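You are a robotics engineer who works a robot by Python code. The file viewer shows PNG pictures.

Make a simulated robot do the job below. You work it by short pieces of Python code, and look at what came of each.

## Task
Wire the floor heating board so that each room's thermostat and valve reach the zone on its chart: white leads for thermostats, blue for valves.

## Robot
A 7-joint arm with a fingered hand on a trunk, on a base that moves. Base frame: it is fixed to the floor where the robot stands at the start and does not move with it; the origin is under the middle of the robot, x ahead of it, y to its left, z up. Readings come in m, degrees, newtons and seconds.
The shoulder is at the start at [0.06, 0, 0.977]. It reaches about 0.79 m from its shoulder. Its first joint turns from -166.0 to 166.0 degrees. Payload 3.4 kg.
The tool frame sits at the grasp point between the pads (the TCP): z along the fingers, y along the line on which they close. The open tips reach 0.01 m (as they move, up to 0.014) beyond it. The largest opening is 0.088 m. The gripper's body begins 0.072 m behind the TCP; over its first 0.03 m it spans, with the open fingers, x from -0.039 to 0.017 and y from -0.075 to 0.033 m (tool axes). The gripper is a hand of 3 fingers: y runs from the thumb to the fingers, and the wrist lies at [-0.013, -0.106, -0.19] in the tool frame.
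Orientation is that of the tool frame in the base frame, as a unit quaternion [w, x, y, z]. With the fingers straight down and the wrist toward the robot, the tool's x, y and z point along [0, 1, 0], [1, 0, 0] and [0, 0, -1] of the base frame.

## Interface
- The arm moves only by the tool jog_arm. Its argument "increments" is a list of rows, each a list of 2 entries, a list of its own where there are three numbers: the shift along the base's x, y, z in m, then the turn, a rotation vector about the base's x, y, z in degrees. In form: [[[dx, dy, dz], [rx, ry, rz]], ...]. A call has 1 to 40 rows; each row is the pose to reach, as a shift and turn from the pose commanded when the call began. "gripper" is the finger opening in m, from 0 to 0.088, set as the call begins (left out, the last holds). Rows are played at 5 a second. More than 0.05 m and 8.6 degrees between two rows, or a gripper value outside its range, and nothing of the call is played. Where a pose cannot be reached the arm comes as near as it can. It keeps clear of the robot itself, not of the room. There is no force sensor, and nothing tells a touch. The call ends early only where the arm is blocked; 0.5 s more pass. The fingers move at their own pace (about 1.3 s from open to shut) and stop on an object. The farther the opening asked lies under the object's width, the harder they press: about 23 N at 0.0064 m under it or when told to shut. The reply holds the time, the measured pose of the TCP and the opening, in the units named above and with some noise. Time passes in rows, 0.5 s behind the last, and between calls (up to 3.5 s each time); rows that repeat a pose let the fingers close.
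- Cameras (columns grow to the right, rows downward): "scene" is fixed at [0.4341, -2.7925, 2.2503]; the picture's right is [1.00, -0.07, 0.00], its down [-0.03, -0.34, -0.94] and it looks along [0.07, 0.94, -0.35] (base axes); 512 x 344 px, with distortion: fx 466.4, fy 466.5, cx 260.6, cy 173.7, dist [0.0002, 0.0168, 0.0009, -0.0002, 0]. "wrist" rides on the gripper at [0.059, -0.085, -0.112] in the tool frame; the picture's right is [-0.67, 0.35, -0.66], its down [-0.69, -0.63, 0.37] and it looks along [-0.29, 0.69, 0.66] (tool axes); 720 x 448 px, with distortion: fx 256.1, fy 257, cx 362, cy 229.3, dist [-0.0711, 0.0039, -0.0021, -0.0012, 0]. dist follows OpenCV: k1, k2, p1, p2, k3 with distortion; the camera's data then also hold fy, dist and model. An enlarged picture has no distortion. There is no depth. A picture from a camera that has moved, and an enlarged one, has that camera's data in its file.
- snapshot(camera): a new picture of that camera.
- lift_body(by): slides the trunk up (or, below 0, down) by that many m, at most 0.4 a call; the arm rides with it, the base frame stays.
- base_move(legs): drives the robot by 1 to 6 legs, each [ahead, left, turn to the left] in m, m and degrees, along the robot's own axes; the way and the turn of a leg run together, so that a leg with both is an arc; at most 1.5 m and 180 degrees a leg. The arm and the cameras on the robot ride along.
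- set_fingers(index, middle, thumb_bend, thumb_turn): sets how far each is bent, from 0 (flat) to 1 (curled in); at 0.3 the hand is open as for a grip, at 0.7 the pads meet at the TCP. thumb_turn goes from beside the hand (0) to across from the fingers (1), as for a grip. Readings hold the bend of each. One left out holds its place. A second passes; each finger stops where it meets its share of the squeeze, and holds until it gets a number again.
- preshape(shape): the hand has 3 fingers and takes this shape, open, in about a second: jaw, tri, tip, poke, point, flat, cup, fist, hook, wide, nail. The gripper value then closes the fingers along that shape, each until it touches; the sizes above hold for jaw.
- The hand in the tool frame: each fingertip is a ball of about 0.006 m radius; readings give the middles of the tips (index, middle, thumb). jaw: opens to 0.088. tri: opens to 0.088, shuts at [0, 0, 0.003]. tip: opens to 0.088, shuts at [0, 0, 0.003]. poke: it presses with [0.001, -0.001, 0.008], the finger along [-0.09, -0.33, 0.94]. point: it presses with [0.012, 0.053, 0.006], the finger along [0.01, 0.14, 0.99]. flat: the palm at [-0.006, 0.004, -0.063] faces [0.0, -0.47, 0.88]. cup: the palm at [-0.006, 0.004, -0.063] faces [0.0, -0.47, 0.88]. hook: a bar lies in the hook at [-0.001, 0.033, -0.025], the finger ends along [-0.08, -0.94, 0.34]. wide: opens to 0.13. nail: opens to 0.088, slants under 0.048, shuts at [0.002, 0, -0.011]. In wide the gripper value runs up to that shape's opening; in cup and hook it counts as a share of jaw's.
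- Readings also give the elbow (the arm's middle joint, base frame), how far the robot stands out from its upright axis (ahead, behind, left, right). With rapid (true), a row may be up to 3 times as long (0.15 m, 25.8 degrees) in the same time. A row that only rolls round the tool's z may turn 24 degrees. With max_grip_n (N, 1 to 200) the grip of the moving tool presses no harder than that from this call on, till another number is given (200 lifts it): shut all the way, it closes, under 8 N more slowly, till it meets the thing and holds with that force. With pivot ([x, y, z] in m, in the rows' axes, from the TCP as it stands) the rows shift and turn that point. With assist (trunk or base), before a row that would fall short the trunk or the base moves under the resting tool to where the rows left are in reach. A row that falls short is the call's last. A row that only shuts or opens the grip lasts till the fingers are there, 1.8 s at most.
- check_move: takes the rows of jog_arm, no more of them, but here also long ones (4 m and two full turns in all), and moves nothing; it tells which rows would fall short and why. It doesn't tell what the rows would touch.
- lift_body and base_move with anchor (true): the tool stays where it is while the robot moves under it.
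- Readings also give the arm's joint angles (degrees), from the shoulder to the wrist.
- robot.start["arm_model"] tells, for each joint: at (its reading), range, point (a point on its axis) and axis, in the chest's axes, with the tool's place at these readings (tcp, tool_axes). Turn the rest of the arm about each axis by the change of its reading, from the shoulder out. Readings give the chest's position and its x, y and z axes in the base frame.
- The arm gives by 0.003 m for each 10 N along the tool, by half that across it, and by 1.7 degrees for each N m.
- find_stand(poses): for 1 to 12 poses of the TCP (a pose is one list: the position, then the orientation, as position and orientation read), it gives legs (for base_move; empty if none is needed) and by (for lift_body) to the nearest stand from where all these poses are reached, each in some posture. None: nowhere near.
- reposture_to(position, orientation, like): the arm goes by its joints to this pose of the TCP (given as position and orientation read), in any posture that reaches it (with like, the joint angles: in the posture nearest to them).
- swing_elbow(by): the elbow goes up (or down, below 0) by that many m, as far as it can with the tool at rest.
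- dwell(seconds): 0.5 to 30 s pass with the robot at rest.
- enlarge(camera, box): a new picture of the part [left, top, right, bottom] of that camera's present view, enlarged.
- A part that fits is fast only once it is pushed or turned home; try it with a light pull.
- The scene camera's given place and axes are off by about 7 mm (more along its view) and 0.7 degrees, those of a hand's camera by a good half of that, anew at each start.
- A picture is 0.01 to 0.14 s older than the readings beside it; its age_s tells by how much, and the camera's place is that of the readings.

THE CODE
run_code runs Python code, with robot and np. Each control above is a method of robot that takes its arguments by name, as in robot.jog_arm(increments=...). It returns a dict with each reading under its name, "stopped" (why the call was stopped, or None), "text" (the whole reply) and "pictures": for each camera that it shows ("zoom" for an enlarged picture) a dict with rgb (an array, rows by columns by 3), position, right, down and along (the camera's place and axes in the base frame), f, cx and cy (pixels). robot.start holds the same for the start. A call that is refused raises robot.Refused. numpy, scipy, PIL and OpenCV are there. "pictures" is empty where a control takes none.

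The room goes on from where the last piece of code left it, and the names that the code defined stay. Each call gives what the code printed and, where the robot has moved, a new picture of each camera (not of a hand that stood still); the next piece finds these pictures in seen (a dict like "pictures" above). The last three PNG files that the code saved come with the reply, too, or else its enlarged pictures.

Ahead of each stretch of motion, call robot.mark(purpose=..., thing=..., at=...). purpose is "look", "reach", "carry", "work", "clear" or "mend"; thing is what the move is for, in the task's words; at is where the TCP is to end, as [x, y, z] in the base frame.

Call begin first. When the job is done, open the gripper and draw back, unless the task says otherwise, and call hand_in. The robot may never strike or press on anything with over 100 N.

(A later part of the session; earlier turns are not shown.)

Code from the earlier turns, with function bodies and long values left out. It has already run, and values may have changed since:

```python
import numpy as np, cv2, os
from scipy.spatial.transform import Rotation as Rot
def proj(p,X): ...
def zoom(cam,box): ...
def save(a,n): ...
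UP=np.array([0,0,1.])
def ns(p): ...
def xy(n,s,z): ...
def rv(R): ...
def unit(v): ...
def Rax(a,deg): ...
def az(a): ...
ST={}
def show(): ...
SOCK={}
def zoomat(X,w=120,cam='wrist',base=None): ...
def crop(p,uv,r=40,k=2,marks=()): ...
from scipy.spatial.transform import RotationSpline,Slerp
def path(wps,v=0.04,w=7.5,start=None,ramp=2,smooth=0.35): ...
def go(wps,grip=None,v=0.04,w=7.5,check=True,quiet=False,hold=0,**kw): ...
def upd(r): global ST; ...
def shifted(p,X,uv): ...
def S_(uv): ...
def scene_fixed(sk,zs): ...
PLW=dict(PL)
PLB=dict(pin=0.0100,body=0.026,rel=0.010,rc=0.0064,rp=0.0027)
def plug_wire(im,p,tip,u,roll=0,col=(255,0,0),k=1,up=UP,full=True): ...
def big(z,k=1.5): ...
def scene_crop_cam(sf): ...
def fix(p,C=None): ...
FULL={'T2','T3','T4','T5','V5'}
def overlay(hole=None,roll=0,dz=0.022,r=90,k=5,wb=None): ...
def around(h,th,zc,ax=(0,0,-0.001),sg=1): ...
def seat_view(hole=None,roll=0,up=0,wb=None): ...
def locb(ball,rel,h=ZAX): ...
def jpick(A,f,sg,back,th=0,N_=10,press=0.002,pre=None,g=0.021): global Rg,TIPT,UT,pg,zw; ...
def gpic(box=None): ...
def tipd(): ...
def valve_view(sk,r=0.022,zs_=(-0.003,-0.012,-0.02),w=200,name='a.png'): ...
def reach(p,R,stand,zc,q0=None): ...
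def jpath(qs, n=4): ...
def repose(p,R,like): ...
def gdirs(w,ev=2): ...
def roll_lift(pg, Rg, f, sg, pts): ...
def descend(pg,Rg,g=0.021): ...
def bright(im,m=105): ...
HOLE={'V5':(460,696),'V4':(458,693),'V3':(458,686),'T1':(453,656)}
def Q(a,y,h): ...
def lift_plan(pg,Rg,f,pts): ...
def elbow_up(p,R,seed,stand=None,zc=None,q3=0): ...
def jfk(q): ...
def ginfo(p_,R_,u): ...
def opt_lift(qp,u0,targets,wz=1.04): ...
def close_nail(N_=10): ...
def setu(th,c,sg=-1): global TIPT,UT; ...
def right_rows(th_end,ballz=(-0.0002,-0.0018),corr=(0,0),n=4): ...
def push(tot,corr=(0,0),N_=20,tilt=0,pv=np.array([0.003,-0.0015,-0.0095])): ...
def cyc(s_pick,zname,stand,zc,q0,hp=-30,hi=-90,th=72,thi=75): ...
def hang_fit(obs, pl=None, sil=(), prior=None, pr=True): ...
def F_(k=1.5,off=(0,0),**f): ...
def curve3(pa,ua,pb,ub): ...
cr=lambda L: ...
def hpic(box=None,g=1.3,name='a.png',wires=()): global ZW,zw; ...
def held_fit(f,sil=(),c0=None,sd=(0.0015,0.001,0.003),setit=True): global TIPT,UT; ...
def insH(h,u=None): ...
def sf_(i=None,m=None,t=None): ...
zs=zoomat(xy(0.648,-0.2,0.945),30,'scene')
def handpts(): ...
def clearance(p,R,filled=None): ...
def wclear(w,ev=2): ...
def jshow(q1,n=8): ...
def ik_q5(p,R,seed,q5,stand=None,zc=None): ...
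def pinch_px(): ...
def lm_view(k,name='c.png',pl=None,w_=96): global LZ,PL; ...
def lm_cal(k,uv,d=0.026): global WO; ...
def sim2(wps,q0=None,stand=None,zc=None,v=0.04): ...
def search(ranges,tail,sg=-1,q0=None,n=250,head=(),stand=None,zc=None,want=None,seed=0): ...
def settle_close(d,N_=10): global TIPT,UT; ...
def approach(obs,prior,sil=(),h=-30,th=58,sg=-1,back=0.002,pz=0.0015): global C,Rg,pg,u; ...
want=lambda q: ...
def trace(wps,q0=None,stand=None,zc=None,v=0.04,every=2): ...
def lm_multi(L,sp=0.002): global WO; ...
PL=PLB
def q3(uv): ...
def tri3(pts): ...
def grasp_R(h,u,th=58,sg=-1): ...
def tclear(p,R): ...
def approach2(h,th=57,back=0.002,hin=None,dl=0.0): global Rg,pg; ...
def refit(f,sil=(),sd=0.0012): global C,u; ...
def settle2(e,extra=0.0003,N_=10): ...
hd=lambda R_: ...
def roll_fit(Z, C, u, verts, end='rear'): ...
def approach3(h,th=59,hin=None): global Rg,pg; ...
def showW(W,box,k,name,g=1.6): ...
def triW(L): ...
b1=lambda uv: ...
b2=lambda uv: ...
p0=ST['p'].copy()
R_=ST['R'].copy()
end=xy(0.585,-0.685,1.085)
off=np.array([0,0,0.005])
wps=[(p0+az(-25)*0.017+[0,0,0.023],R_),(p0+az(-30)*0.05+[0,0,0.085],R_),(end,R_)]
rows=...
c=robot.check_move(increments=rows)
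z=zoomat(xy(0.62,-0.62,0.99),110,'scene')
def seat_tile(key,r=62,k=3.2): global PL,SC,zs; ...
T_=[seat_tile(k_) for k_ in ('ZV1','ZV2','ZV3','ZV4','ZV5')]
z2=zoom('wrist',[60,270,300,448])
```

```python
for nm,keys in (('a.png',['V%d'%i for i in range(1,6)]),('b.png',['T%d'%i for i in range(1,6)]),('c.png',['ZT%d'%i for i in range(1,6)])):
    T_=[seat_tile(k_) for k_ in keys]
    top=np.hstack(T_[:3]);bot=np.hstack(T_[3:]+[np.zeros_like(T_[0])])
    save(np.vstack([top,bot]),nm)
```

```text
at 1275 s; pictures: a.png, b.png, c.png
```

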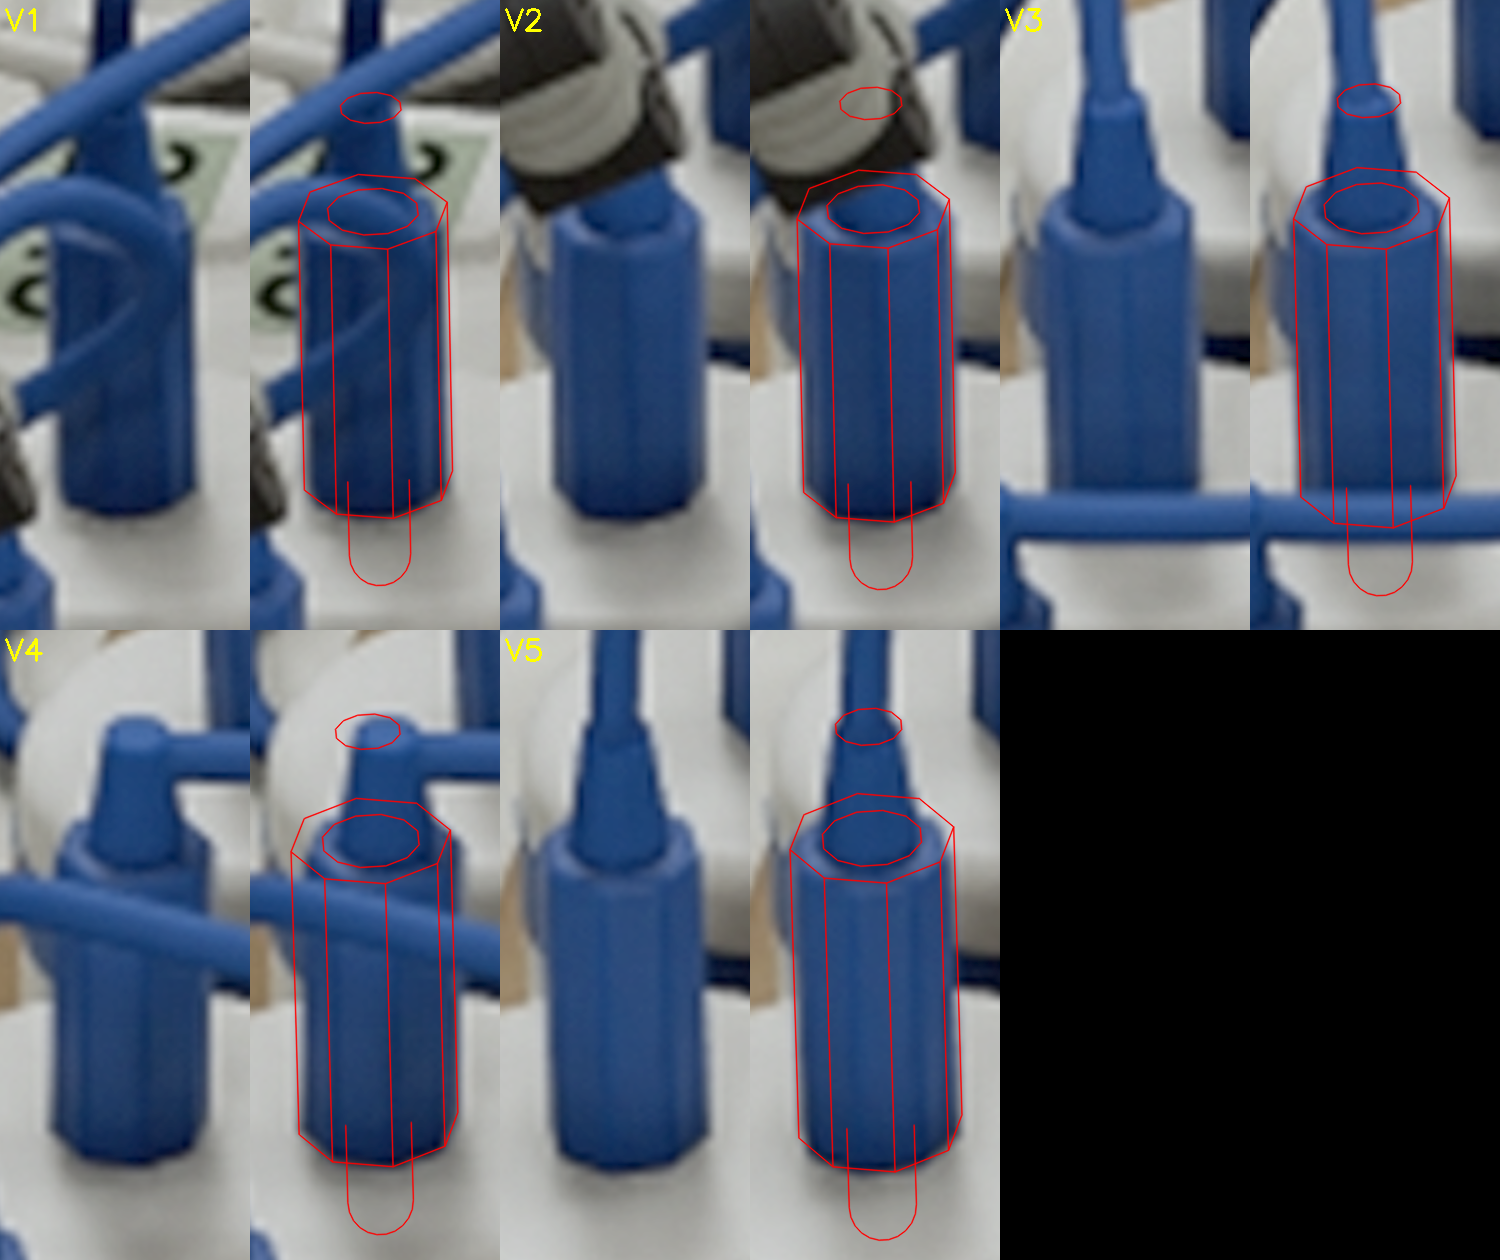

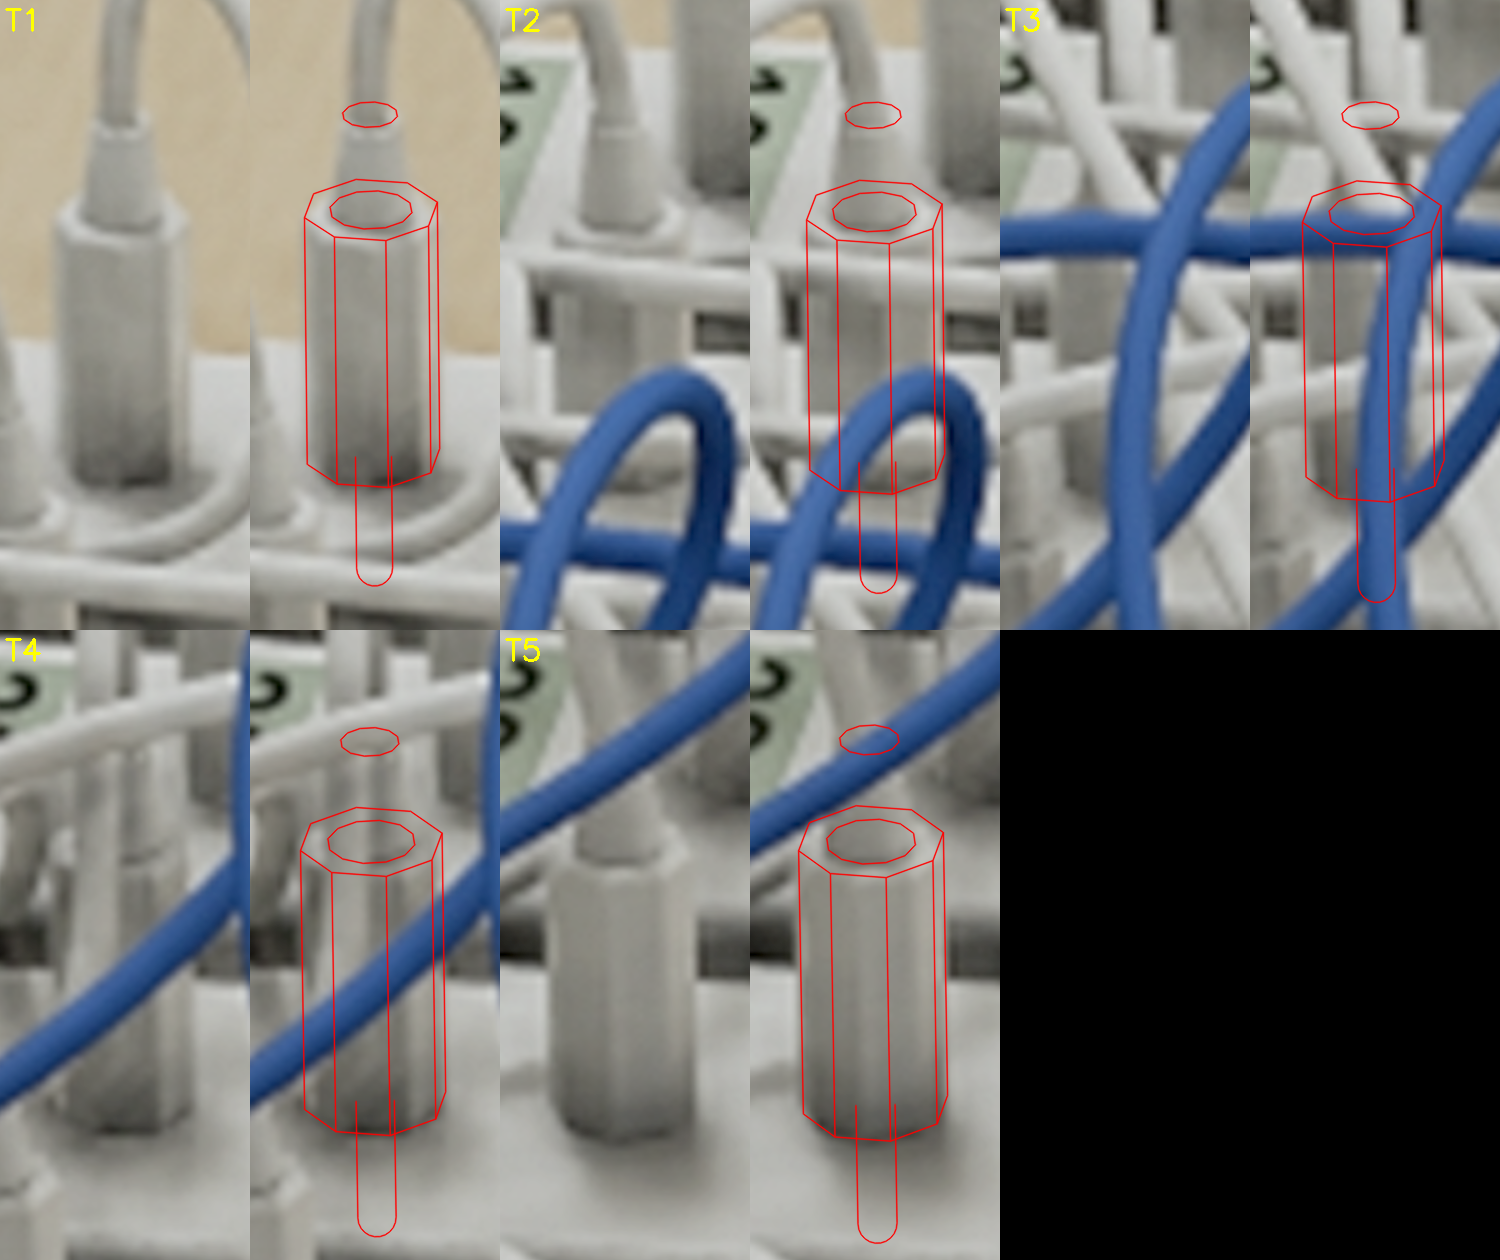

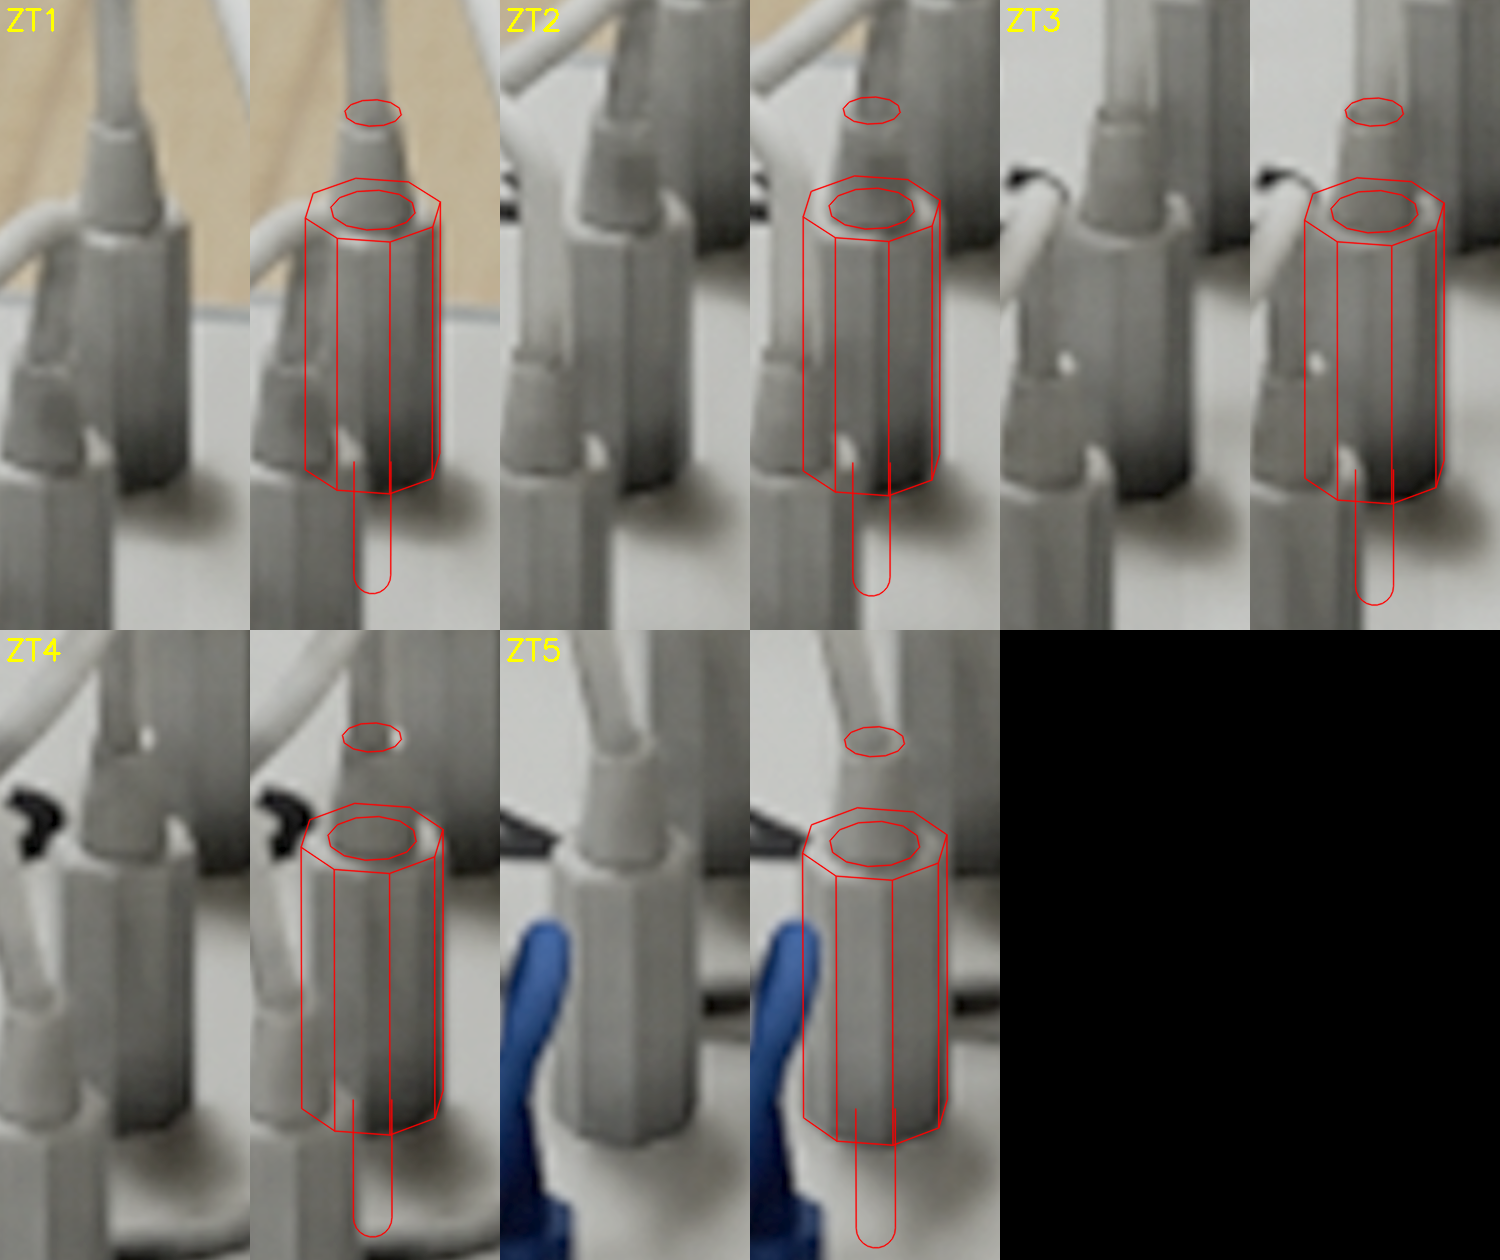

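```python
w0=ST['w'];R_=ST['R'];p0=ST['p']
camT=R_.T@(np.array(w0['position'])-p0);AXT={k:R_.T@np.array(w0[k]) for k in ('right','down','along')}
PTS=np.array([SOCK[k]+[0,0,h_] for k in SOCK for h_ in (0,0.08)]+[xy(0.707,-0.14,1.0),xy(0.707,-0.71,1.0),xy(0.48,-0.15,0.9),xy(0.48,-0.70,0.9)])
mask=np.array([[430,160],[720,140],[720,448],[330,448],[250,400],[290,300],[350,230]],np.float32)
def view(p,R):
    c=dict(w0);c['position']=p+R@camT
    for k in AXT: c[k]=R@AXT[k]
    d=(PTS-c['position'])@c['along']
    if d.min()<0.05: return None
    rr=np.linalg.norm(PTS-c['position'],axis=1)
    if (d/rr).min()<0.45: return None
    uv=proj(c,PTS)
    m=min(uv[:,0].min(),720-uv[:,0].max(),uv[:,1].min(),448-uv[:,1].max(),min(-cv2.pointPolygonTest(mask,(float(u),float(v)),True) for u,v in uv))
    return m,rr.max(),c
res=[]
for n_ in (0.36,0.42,0.48,0.54):
  for s_ in np.arange(-0.75,-0.34,0.05):
    for z_ in (1.15,1.2,1.25):
      for roll in range(0,-131,-15):
        for yaw in (0,15,30,45):
          for tl in (0,15,30):
            R=Rax(UP,yaw)@Rax(unit(np.cross(UP,R_[:,2])),tl)@R_@Rax(np.array([0,0,1.]),roll)
            v=view(xy(n_,s_,z_),R)
            if v and v[0]>3:
                ang=np.degrees(np.linalg.norm(rv(R@R_.T)))
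                res.append((ang/7.5*0.5+np.linalg.norm(xy(n_,s_,z_)-p0)/0.04*0.5+v[1]*15,n_,round(s_,2),z_,roll,yaw,tl,round(v[0]),round(v[1],2),round(ang),R))
res.sort(key=lambda a:a[0]);print(len(res))
for r_ in res[:14]:
    print(r_[1:-1],sim2([(xy(*r_[1:4]),r_[-1])]))
```

```text
17
(0.42, np.float64(-0.75), 1.2, -30, 45, 15, 7, np.float64(0.77), 75) {'q': [83.0, 41.0, 69.0, 55.0, -2.0, 75.0, -34.0], 'err': np.float64(0.0), 'margin': 40, 'jump': 16, 'travel': 366}
(0.36, np.float64(-0.75), 1.15, -45, 30, 15, 12, np.float64(0.78), 75) {'q': [113.0, 40.0, 86.0, 85.0, 1.0, 60.0, -43.0], 'err': np.float64(0.0), 'margin': 51, 'jump': 18, 'travel': 417}
(0.36, np.float64(-0.75), 1.15, -30, 45, 15, 17, np.float64(0.79), 75) {'q': [108.0, 39.0, 81.0, 80.0, 2.0, 65.0, -42.0], 'err': np.float64(0.0), 'margin': 50, 'jump': 18, 'travel': 403}
(0.42, np.float64(-0.75), 1.25, -30, 45, 15, 9, np.float64(0.79), 75) {'q': [70.0, 43.0, 63.0, 33.0, -4.0, 88.0, -31.0], 'err': np.float64(0.0), 'margin': 27, 'jump': 16, 'travel': 394}
(0.36, np.float64(-0.75), 1.2, -60, 15, 15, 3, np.float64(0.8), 75) {'q': [115.0, 33.0, 86.0, 80.0, 8.0, 63.0, -46.0], 'err': np.float64(0.0), 'margin': 49, 'jump': 17, 'travel': 428}
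(0.36, np.float64(-0.75), 1.2, -45, 30, 15, 16, np.float64(0.8), 75) {'q': [109.0, 34.0, 81.0, 75.0, 7.0, 68.0, -43.0], 'err': np.float64(0.0), 'margin': 47, 'jump': 18, 'travel': 414}
(0.36, np.float64(-0.75), 1.2, -30, 45, 15, 13, np.float64(0.81), 75) {'q': [103.0, 34.0, 76.0, 70.0, 6.0, 73.0, -40.0], 'err': np.float64(0.0), 'margin': 42, 'jump': 18, 'travel': 401}
(0.54, np.float64(-0.75), 1.25, -105, 0, 15, 9, np.float64(0.77), 106) {'q': [43.0, 59.0, 70.0, 3.0, -19.0, 92.0, -61.0], 'err': np.float64(0.0581), 'margin': 1, 'jump': 25, 'travel': 462}
(0.36, np.float64(-0.75), 1.25, -60, 15, 15, 5, np.float64(0.82), 75) {'q': [107.0, 28.0, 77.0, 68.0, 14.0, 72.0, -45.0], 'err': np.float64(0.0), 'margin': 43, 'jump': 17, 'travel': 423}
(0.36, np.float64(-0.75), 1.25, -45, 30, 15, 15, np.float64(0.82), 75) {'q': [100.0, 31.0, 73.0, 62.0, 11.0, 77.0, -41.0], 'err': np.float64(0.0), 'margin': 38, 'jump': 18, 'travel': 413}
(0.36, np.float64(-0.75), 1.25, -30, 45, 15, 9, np.float64(0.83), 75) {'q': [93.0, 33.0, 69.0, 55.0, 8.0, 83.0, -37.0], 'err': np.float64(0.0), 'margin': 32, 'jump': 18, 'travel': 405}
(0.42, np.float64(-0.75), 1.25, -90, 0, 15, 6, np.float64(0.8), 91) {'q': [83.0, 44.0, 79.0, 48.0, -6.0, 78.0, -49.0], 'err': np.float64(0.0), 'margin': 37, 'jump': 15, 'travel': 426}
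(0.48, np.float64(-0.75), 1.25, -105, 0, 0, 14, np.float64(0.79), 105) {'q': [63.0, 60.0, 93.0, 20.0, -21.0, 85.0, -65.0], 'err': np.float64(0.0), 'margin': 18, 'jump': 15, 'travel': 532}
(0.48, np.float64(-0.75), 1.25, -120, 0, 0, 11, np.float64(0.81), 120) {'q': [55.0, 61.0, 94.0, 9.0, -22.0, 97.0, -78.0], 'err': np.float64(0.022), 'margin': 7, 'jump': 25, 'travel': 583}
at 1275 s; pictures: none, as the robot has not moved
```

```python
PTS=np.array([SOCK[k]+[0,0,h_] for k in SOCK if 'T' in k or k in('V1','ZV1','ZV2') for h_ in (0,0.09)]+[xy(0.707,-0.14,1.0),xy(0.49,-0.15,0.9),xy(0.49,-0.45,0.9)])
res=[]
for n_ in (0.42,0.46,0.50,0.54):
  for s_ in np.arange(-0.65,-0.24,0.05):
    for z_ in (1.15,1.19,1.23):
      for roll in range(0,-91,-15):
        for yaw in (-15,0,15,30,45):
          for tl in (0,15,30):
            R=Rax(UP,yaw)@Rax(unit(np.cross(UP,R_[:,2])),tl)@R_@Rax(np.array([0,0,1.]),roll)
            v=view(xy(n_,s_,z_),R)
            if v and v[0]>3:
                ang=np.degrees(np.linalg.norm(rv(R@R_.T)))
                res.append((ang/7.5*0.5+np.linalg.norm(xy(n_,s_,z_)-p0)/0.04*0.3+v[1]*25,n_,round(s_,2),z_,roll,yaw,tl,round(v[0]),round(v[1],2),round(ang),R))
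res.sort(key=lambda a:a[0]);print(len(res))
for r_ in res[:16]:
    print(r_[1:-1],sim2([(xy(*r_[1:4]),r_[-1])]))
```

```text
769
(0.42, np.float64(-0.35), 1.15, 0, 30, 30, 9, np.float64(0.49), 42) {'q': [4.0, 6.0, 35.0, 91.0, -39.0, 72.0, 77.0], 'err': np.float64(0.0), 'margin': 43, 'jump': 6, 'travel': 150}
(0.42, np.float64(-0.35), 1.15, -15, 15, 30, 9, np.float64(0.49), 42) {'q': [4.0, 5.0, 35.0, 91.0, -39.0, 72.0, 77.0], 'err': np.float64(0.0), 'margin': 43, 'jump': 6, 'travel': 151}
(0.42, np.float64(-0.35), 1.15, -30, 0, 30, 9, np.float64(0.49), 42) {'q': [4.0, 5.0, 35.0, 91.0, -40.0, 72.0, 77.0], 'err': np.float64(0.0), 'margin': 43, 'jump': 6, 'travel': 152}
(0.46, np.float64(-0.45), 1.19, -15, 30, 15, 7, np.float64(0.51), 47) {'q': [37.0, -6.0, 36.0, 97.0, -0.0, 44.0, 29.0], 'err': np.float64(0.0), 'margin': 49, 'jump': 8, 'travel': 190}
(0.42, np.float64(-0.35), 1.15, -45, -15, 30, 10, np.float64(0.49), 42) {'q': [4.0, 5.0, 35.0, 91.0, -40.0, 73.0, 78.0], 'err': np.float64(0.0), 'margin': 42, 'jump': 6, 'travel': 152}
(0.42, np.float64(-0.4), 1.15, -15, 30, 30, 13, np.float64(0.48), 54) {'q': [20.0, -5.0, 36.0, 101.0, -23.0, 55.0, 48.0], 'err': np.float64(0.0), 'margin': 45, 'jump': 6, 'travel': 159}
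(0.42, np.float64(-0.4), 1.15, 0, 45, 30, 13, np.float64(0.48), 54) {'q': [21.0, -5.0, 36.0, 100.0, -23.0, 55.0, 48.0], 'err': np.float64(0.0), 'margin': 46, 'jump': 6, 'travel': 160}
(0.42, np.float64(-0.4), 1.15, -30, 15, 30, 13, np.float64(0.48), 54) {'q': [20.0, -5.0, 36.0, 101.0, -23.0, 55.0, 48.0], 'err': np.float64(0.0), 'margin': 45, 'jump': 6, 'travel': 159}
(0.42, np.float64(-0.4), 1.15, -45, 0, 30, 10, np.float64(0.48), 54) {'q': [20.0, -6.0, 36.0, 101.0, -24.0, 55.0, 49.0], 'err': np.float64(0.0), 'margin': 45, 'jump': 6, 'travel': 159}
(0.42, np.float64(-0.4), 1.15, -60, -15, 30, 8, np.float64(0.48), 54) {'q': [20.0, -6.0, 35.0, 101.0, -24.0, 55.0, 49.0], 'err': np.float64(0.0), 'margin': 45, 'jump': 6, 'travel': 158}
(0.42, np.float64(-0.45), 1.15, -15, 30, 15, 10, np.float64(0.51), 47) {'q': [34.0, -16.0, 30.0, 113.0, 9.0, 38.0, 22.0], 'err': np.float64(0.0), 'margin': 34, 'jump': 10, 'travel': 236}
(0.42, np.float64(-0.3), 1.15, 0, 15, 30, 12, np.float64(0.51), 33) {'q': [-12.0, 19.0, 32.0, 75.0, -47.0, 91.0, 96.0], 'err': np.float64(0.0), 'margin': 24, 'jump': 7, 'travel': 212}
(0.42, np.float64(-0.3), 1.15, -15, 0, 30, 12, np.float64(0.51), 33) {'q': [-12.0, 19.0, 32.0, 75.0, -47.0, 91.0, 97.0], 'err': np.float64(0.0), 'margin': 24, 'jump': 7, 'travel': 213}
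(0.42, np.float64(-0.3), 1.15, -30, -15, 30, 13, np.float64(0.51), 34) {'q': [-12.0, 19.0, 32.0, 75.0, -48.0, 92.0, 97.0], 'err': np.float64(0.0), 'margin': 23, 'jump': 7, 'travel': 214}
(0.46, np.float64(-0.4), 1.19, 0, 45, 30, 4, np.float64(0.49), 54) {'q': [18.0, 6.0, 37.0, 83.0, -29.0, 65.0, 48.0], 'err': np.float64(0.0), 'margin': 50, 'jump': 5, 'travel': 151}
(0.42, np.float64(-0.45), 1.15, 0, 45, 15, 5, np.float64(0.52), 47) {'q': [38.0, -14.0, 33.0, 110.0, 12.0, 43.0, 20.0], 'err': np.float64(0.0), 'margin': 37, 'jump': 10, 'travel': 239}
at 1275 s; pictures: none, as the robot has not moved
```

```python
R1=Rax(UP,30)@Rax(unit(np.cross(UP,R_[:,2])),30)@R_
sl=Slerp([0,1],Rot.from_matrix(np.array([R_,R1])))
end=xy(0.42,-0.35,1.16)
wps=[(xy(0.51,-0.62,1.145),sl(0.3).as_matrix()),(end,R1)]
s2=sim2(wps);print(s2,view(end,R1)[:2],R1[:,2].round(2))
robot.mark(purpose='clear',thing='floor heating board',at=end.tolist())
if s2['jump']<20: go(wps,grip=0.088)
z2=zoom('wrist',[0,150,400,448]); save(cv2.resize(z2['rgb'],None,fx=2,fy=2,interpolation=cv2.INTER_CUBIC),'a.png')
z=zoomat(xy(0.61,-0.50,0.98),110,'scene'); save(cv2.resize(z['rgb'],None,fx=2.4,fy=2.4,interpolation=cv2.INTER_CUBIC),'b.png')
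```

```text
{'q': [12.0, 6.0, 43.0, 89.0, -40.0, 74.0, 77.0], 'err': np.float64(0.0), 'margin': 41, 'jump': 6, 'travel': 208} (9.90679984935436, np.float64(0.500310570199823)) [ 0.02  0.02 -1.  ]
t 1278.6 stop None tcp ns [ 0.4201 -0.3502  1.1595] gap 0.0772 q [8.9, 5.3, 39.8, 89.4, -38.8, 73.7, 75.8] elbow [ 0.06 -0.46  1.33] base [-0.058 -0.474] 0.0
  tips [[-0.0001, 0.0486, 0.0017], [-0.008, -0.0033, -0.0388], [-0.0004, -0.0504, 0.0011]] bend [0.31, 0.93, 0.35, 0.98] out [0.523, 0.278, 0.274, 0.271]
  err mm [ 0.1 -0.2 -0.5] deg [-0.08 -0.04  0.04] rows 13
at 1279 s; pictures: scene, wrist, a.png, b.png
```

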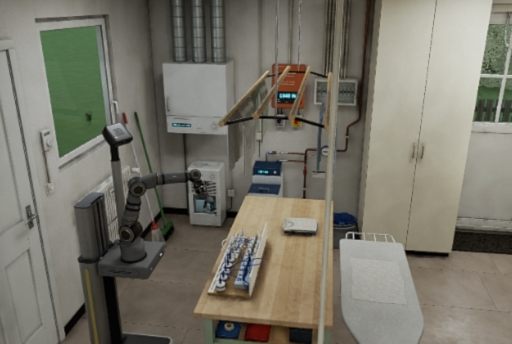

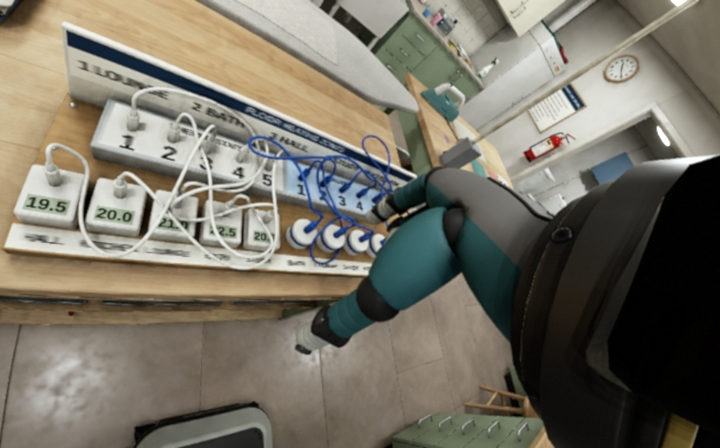

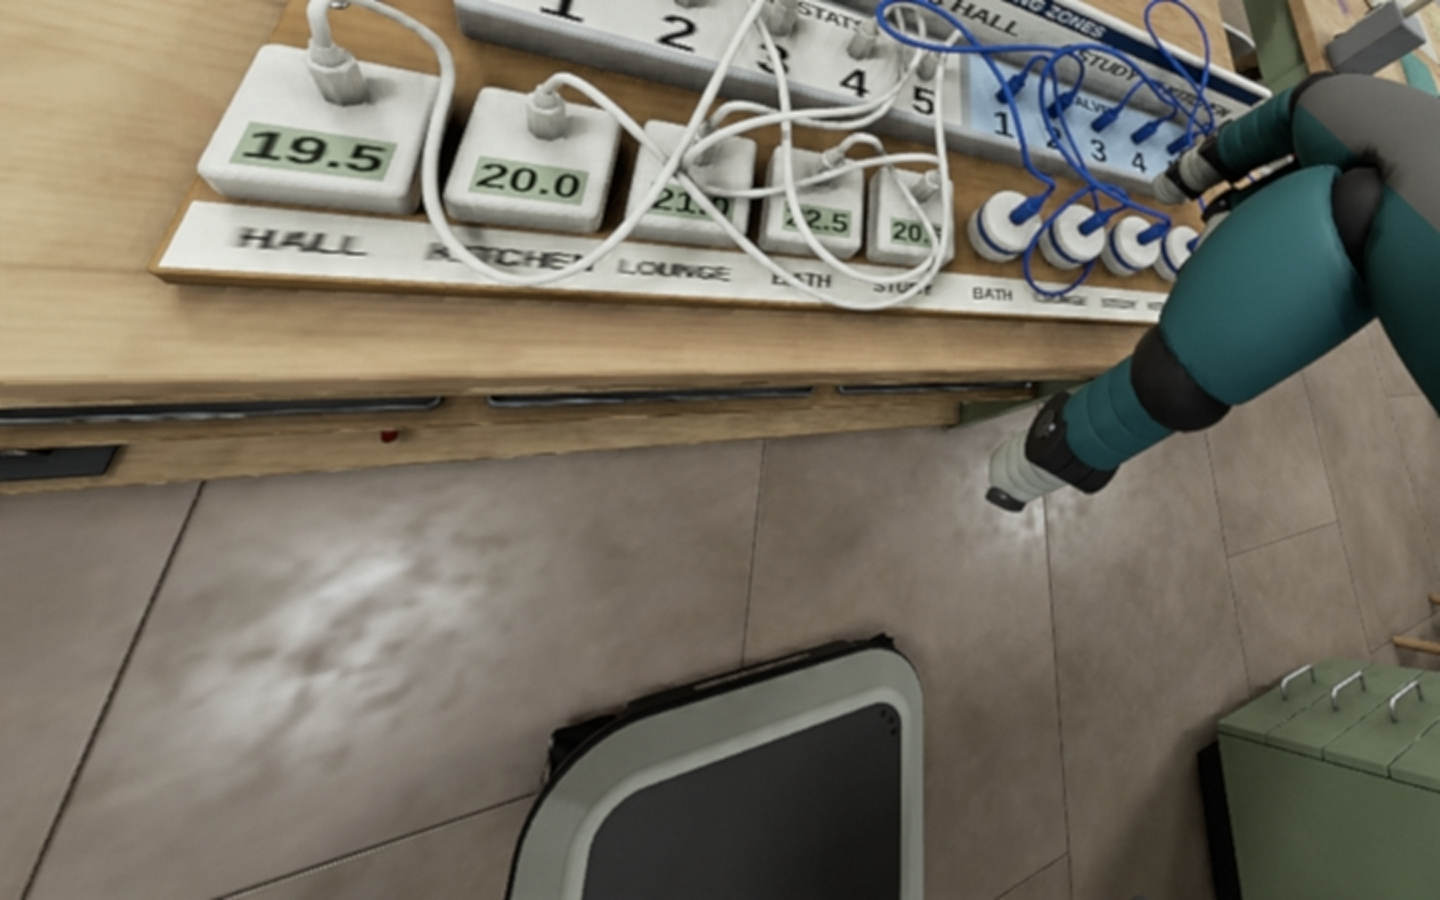

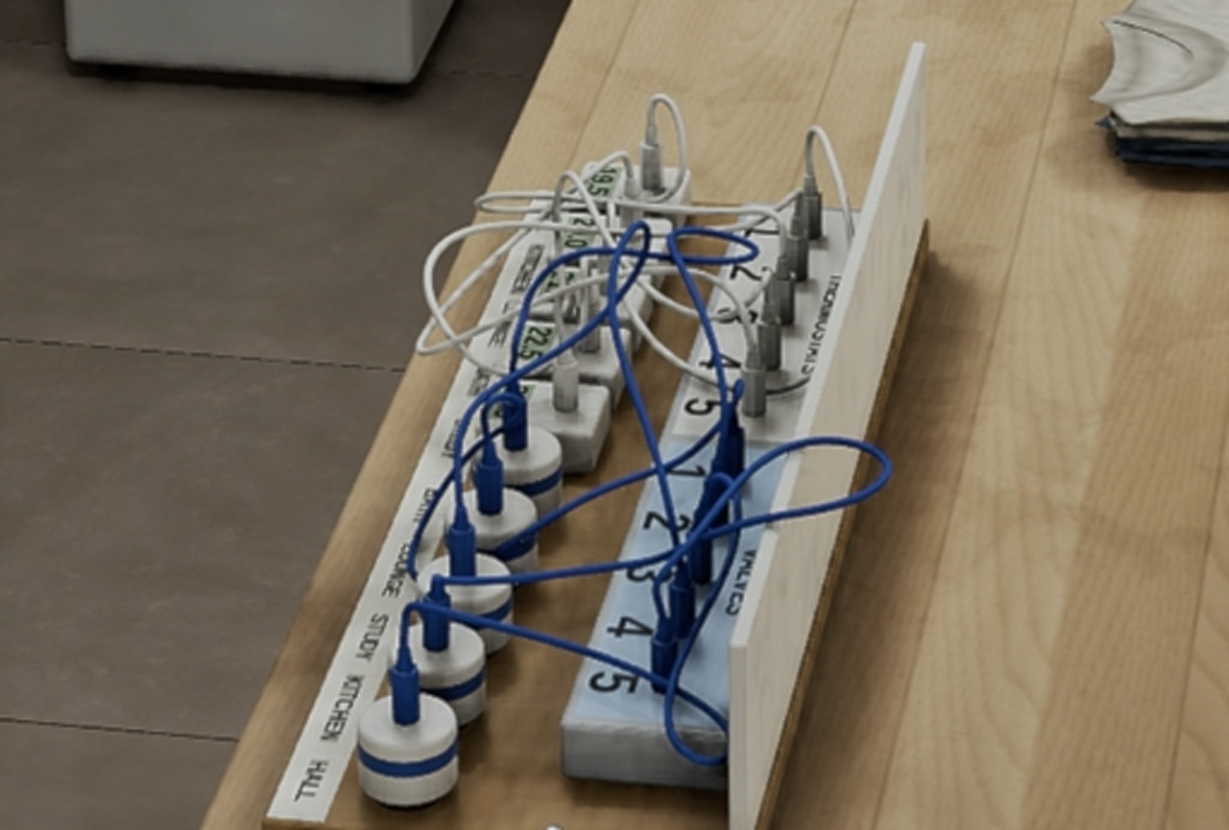

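```python
for nm,bx in (('a.png',[100,75,300,200]),('b.png',[100,150,300,275]),('c.png',[225,115,415,275])):
    z2=zoom('wrist',bx); k_=1400/z2['rgb'].shape[1]; save(cv2.resize(z2['rgb'],None,fx=k_,fy=k_,interpolation=cv2.INTER_CUBIC),nm)
```

```text
at 1283 s; pictures: a.png, b.png, c.png
```

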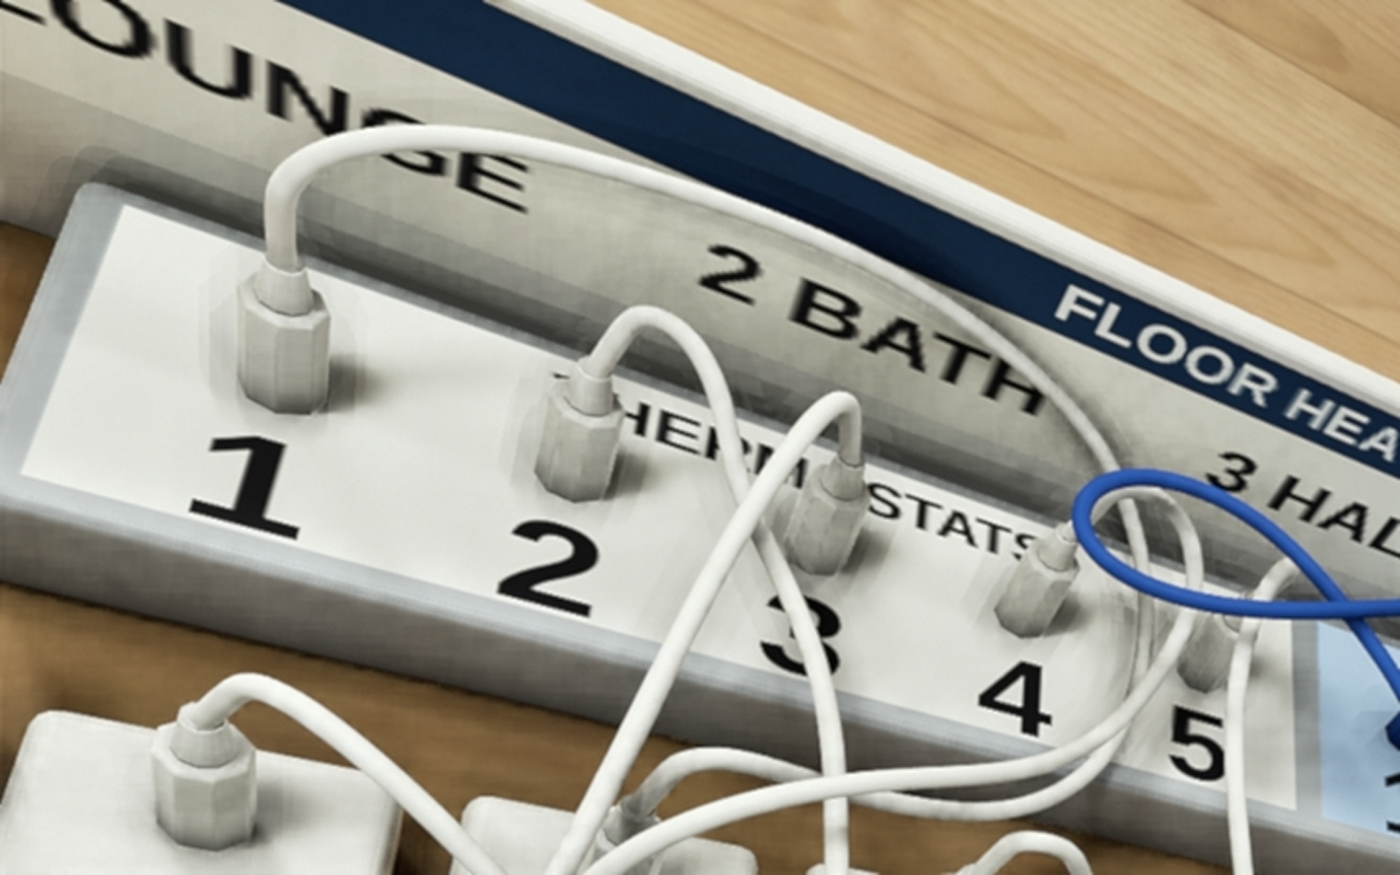

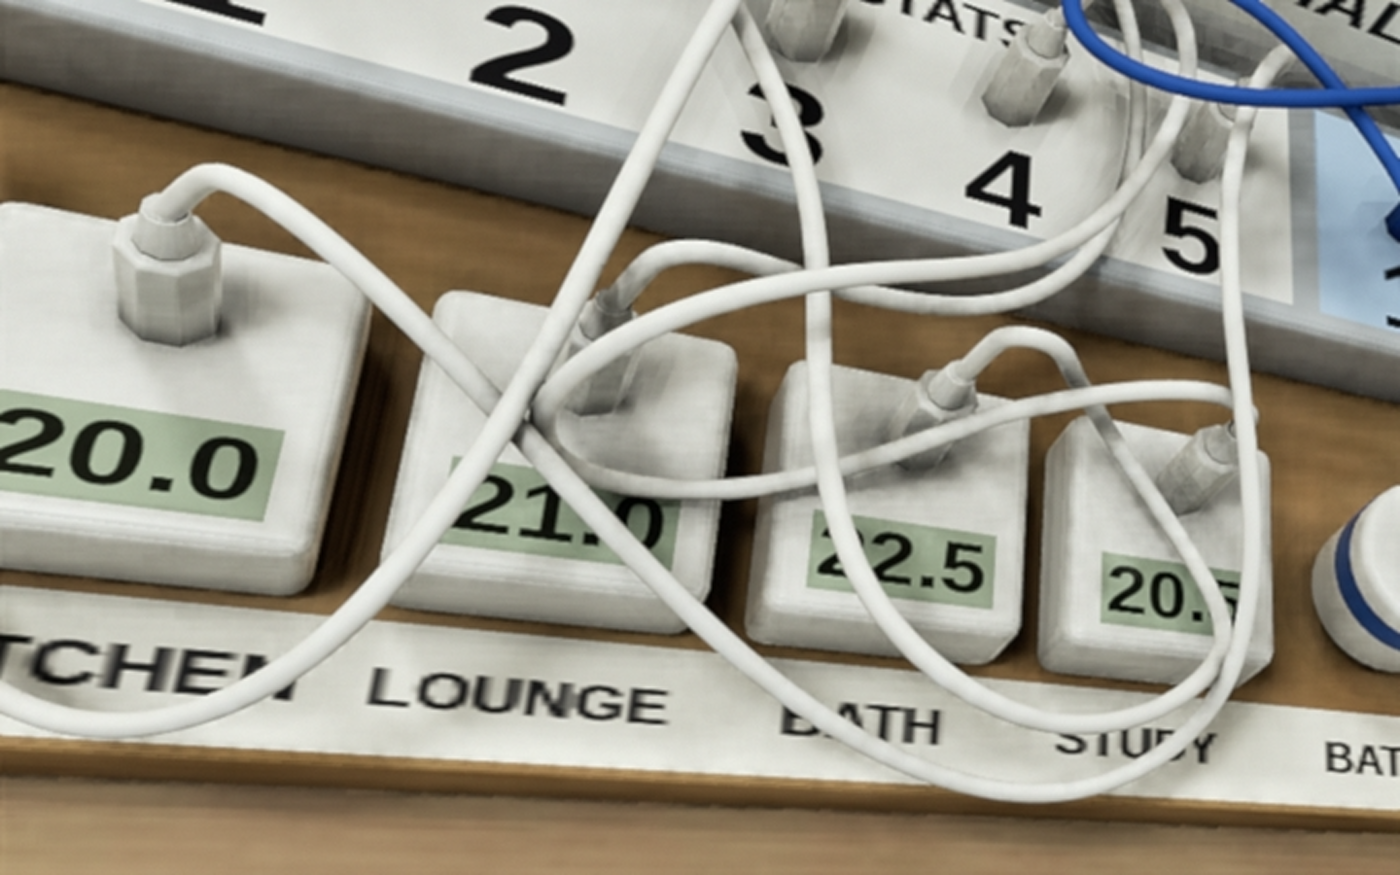

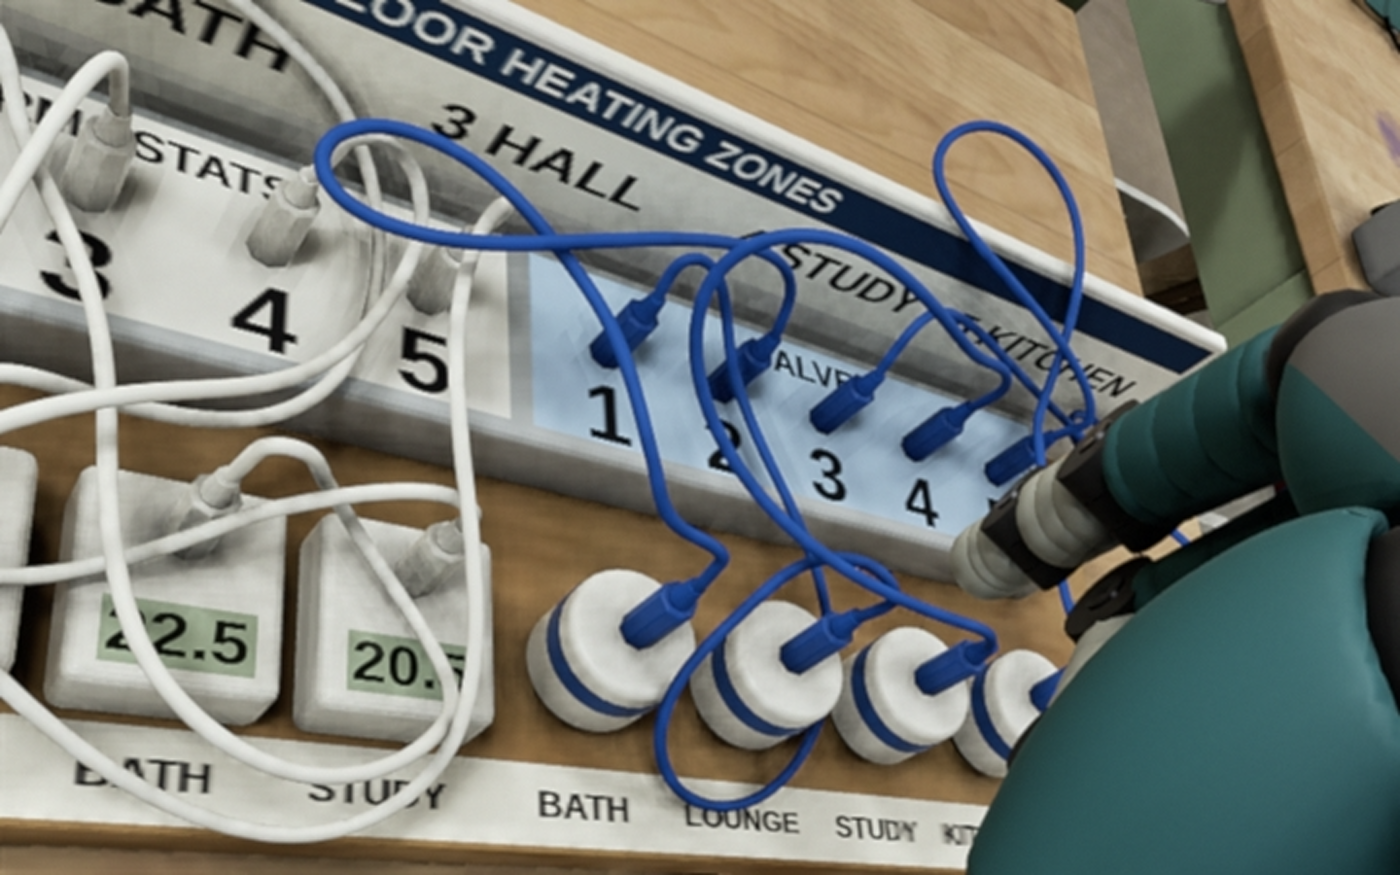

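```python
T_=[seat_tile(k_) for k_ in ('V2','V4','ZV5')]
save(np.hstack(T_),'a.png')
a0=robot.start['pictures']['scene']['rgb'];a1=robot.snapshot(camera='scene')['pictures']['scene']['rgb']
save(cv2.resize(np.hstack([a0[:,40:460],a1[:,40:460]]),None,fx=2,fy=2,interpolation=cv2.INTER_CUBIC),'b.png')
```

```text
at 1285 s; pictures: a.png, b.png
```

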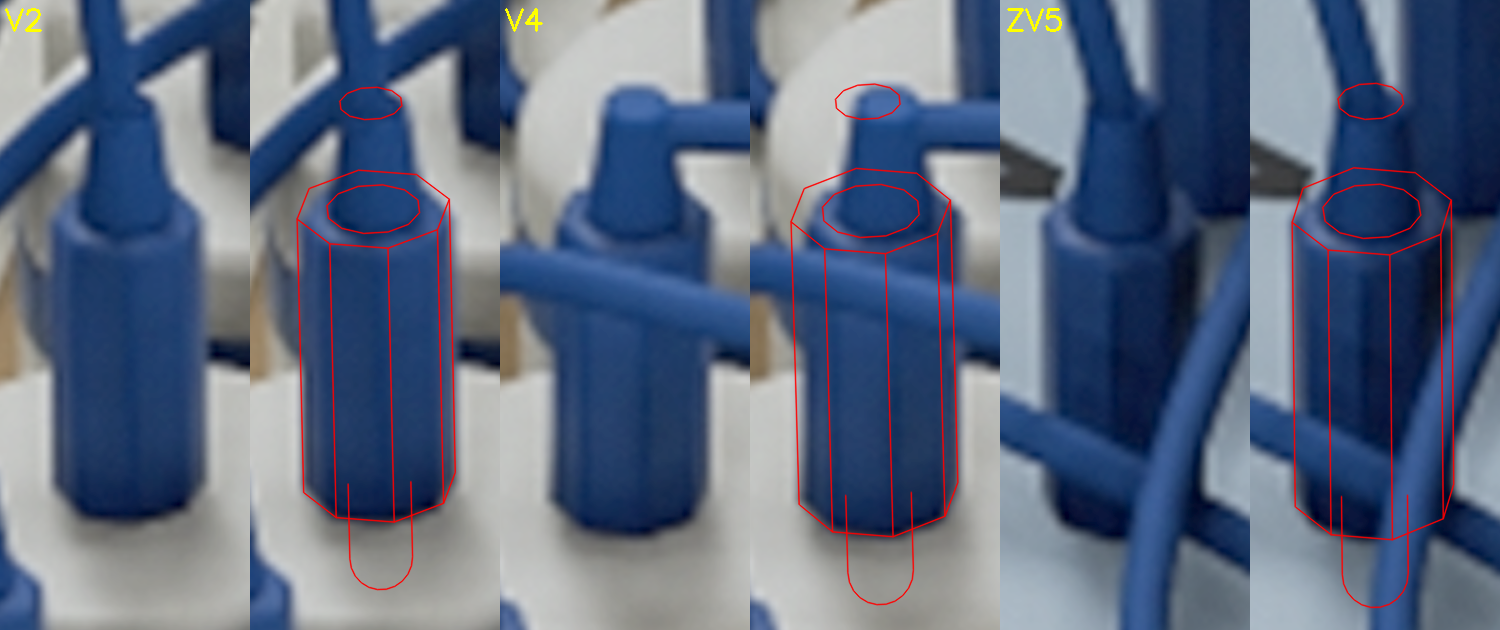

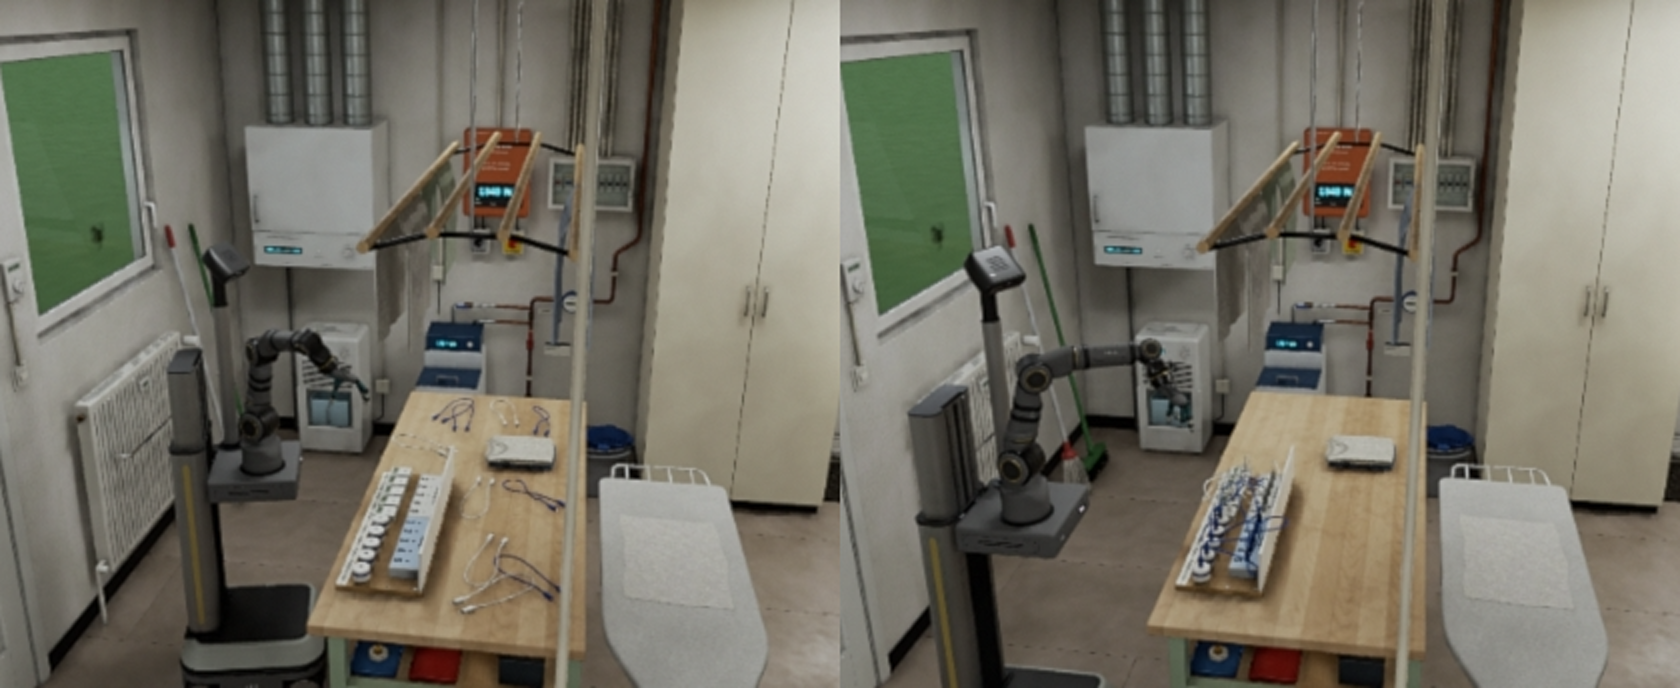

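Request:
hand_in()

```text
Handed in.
```

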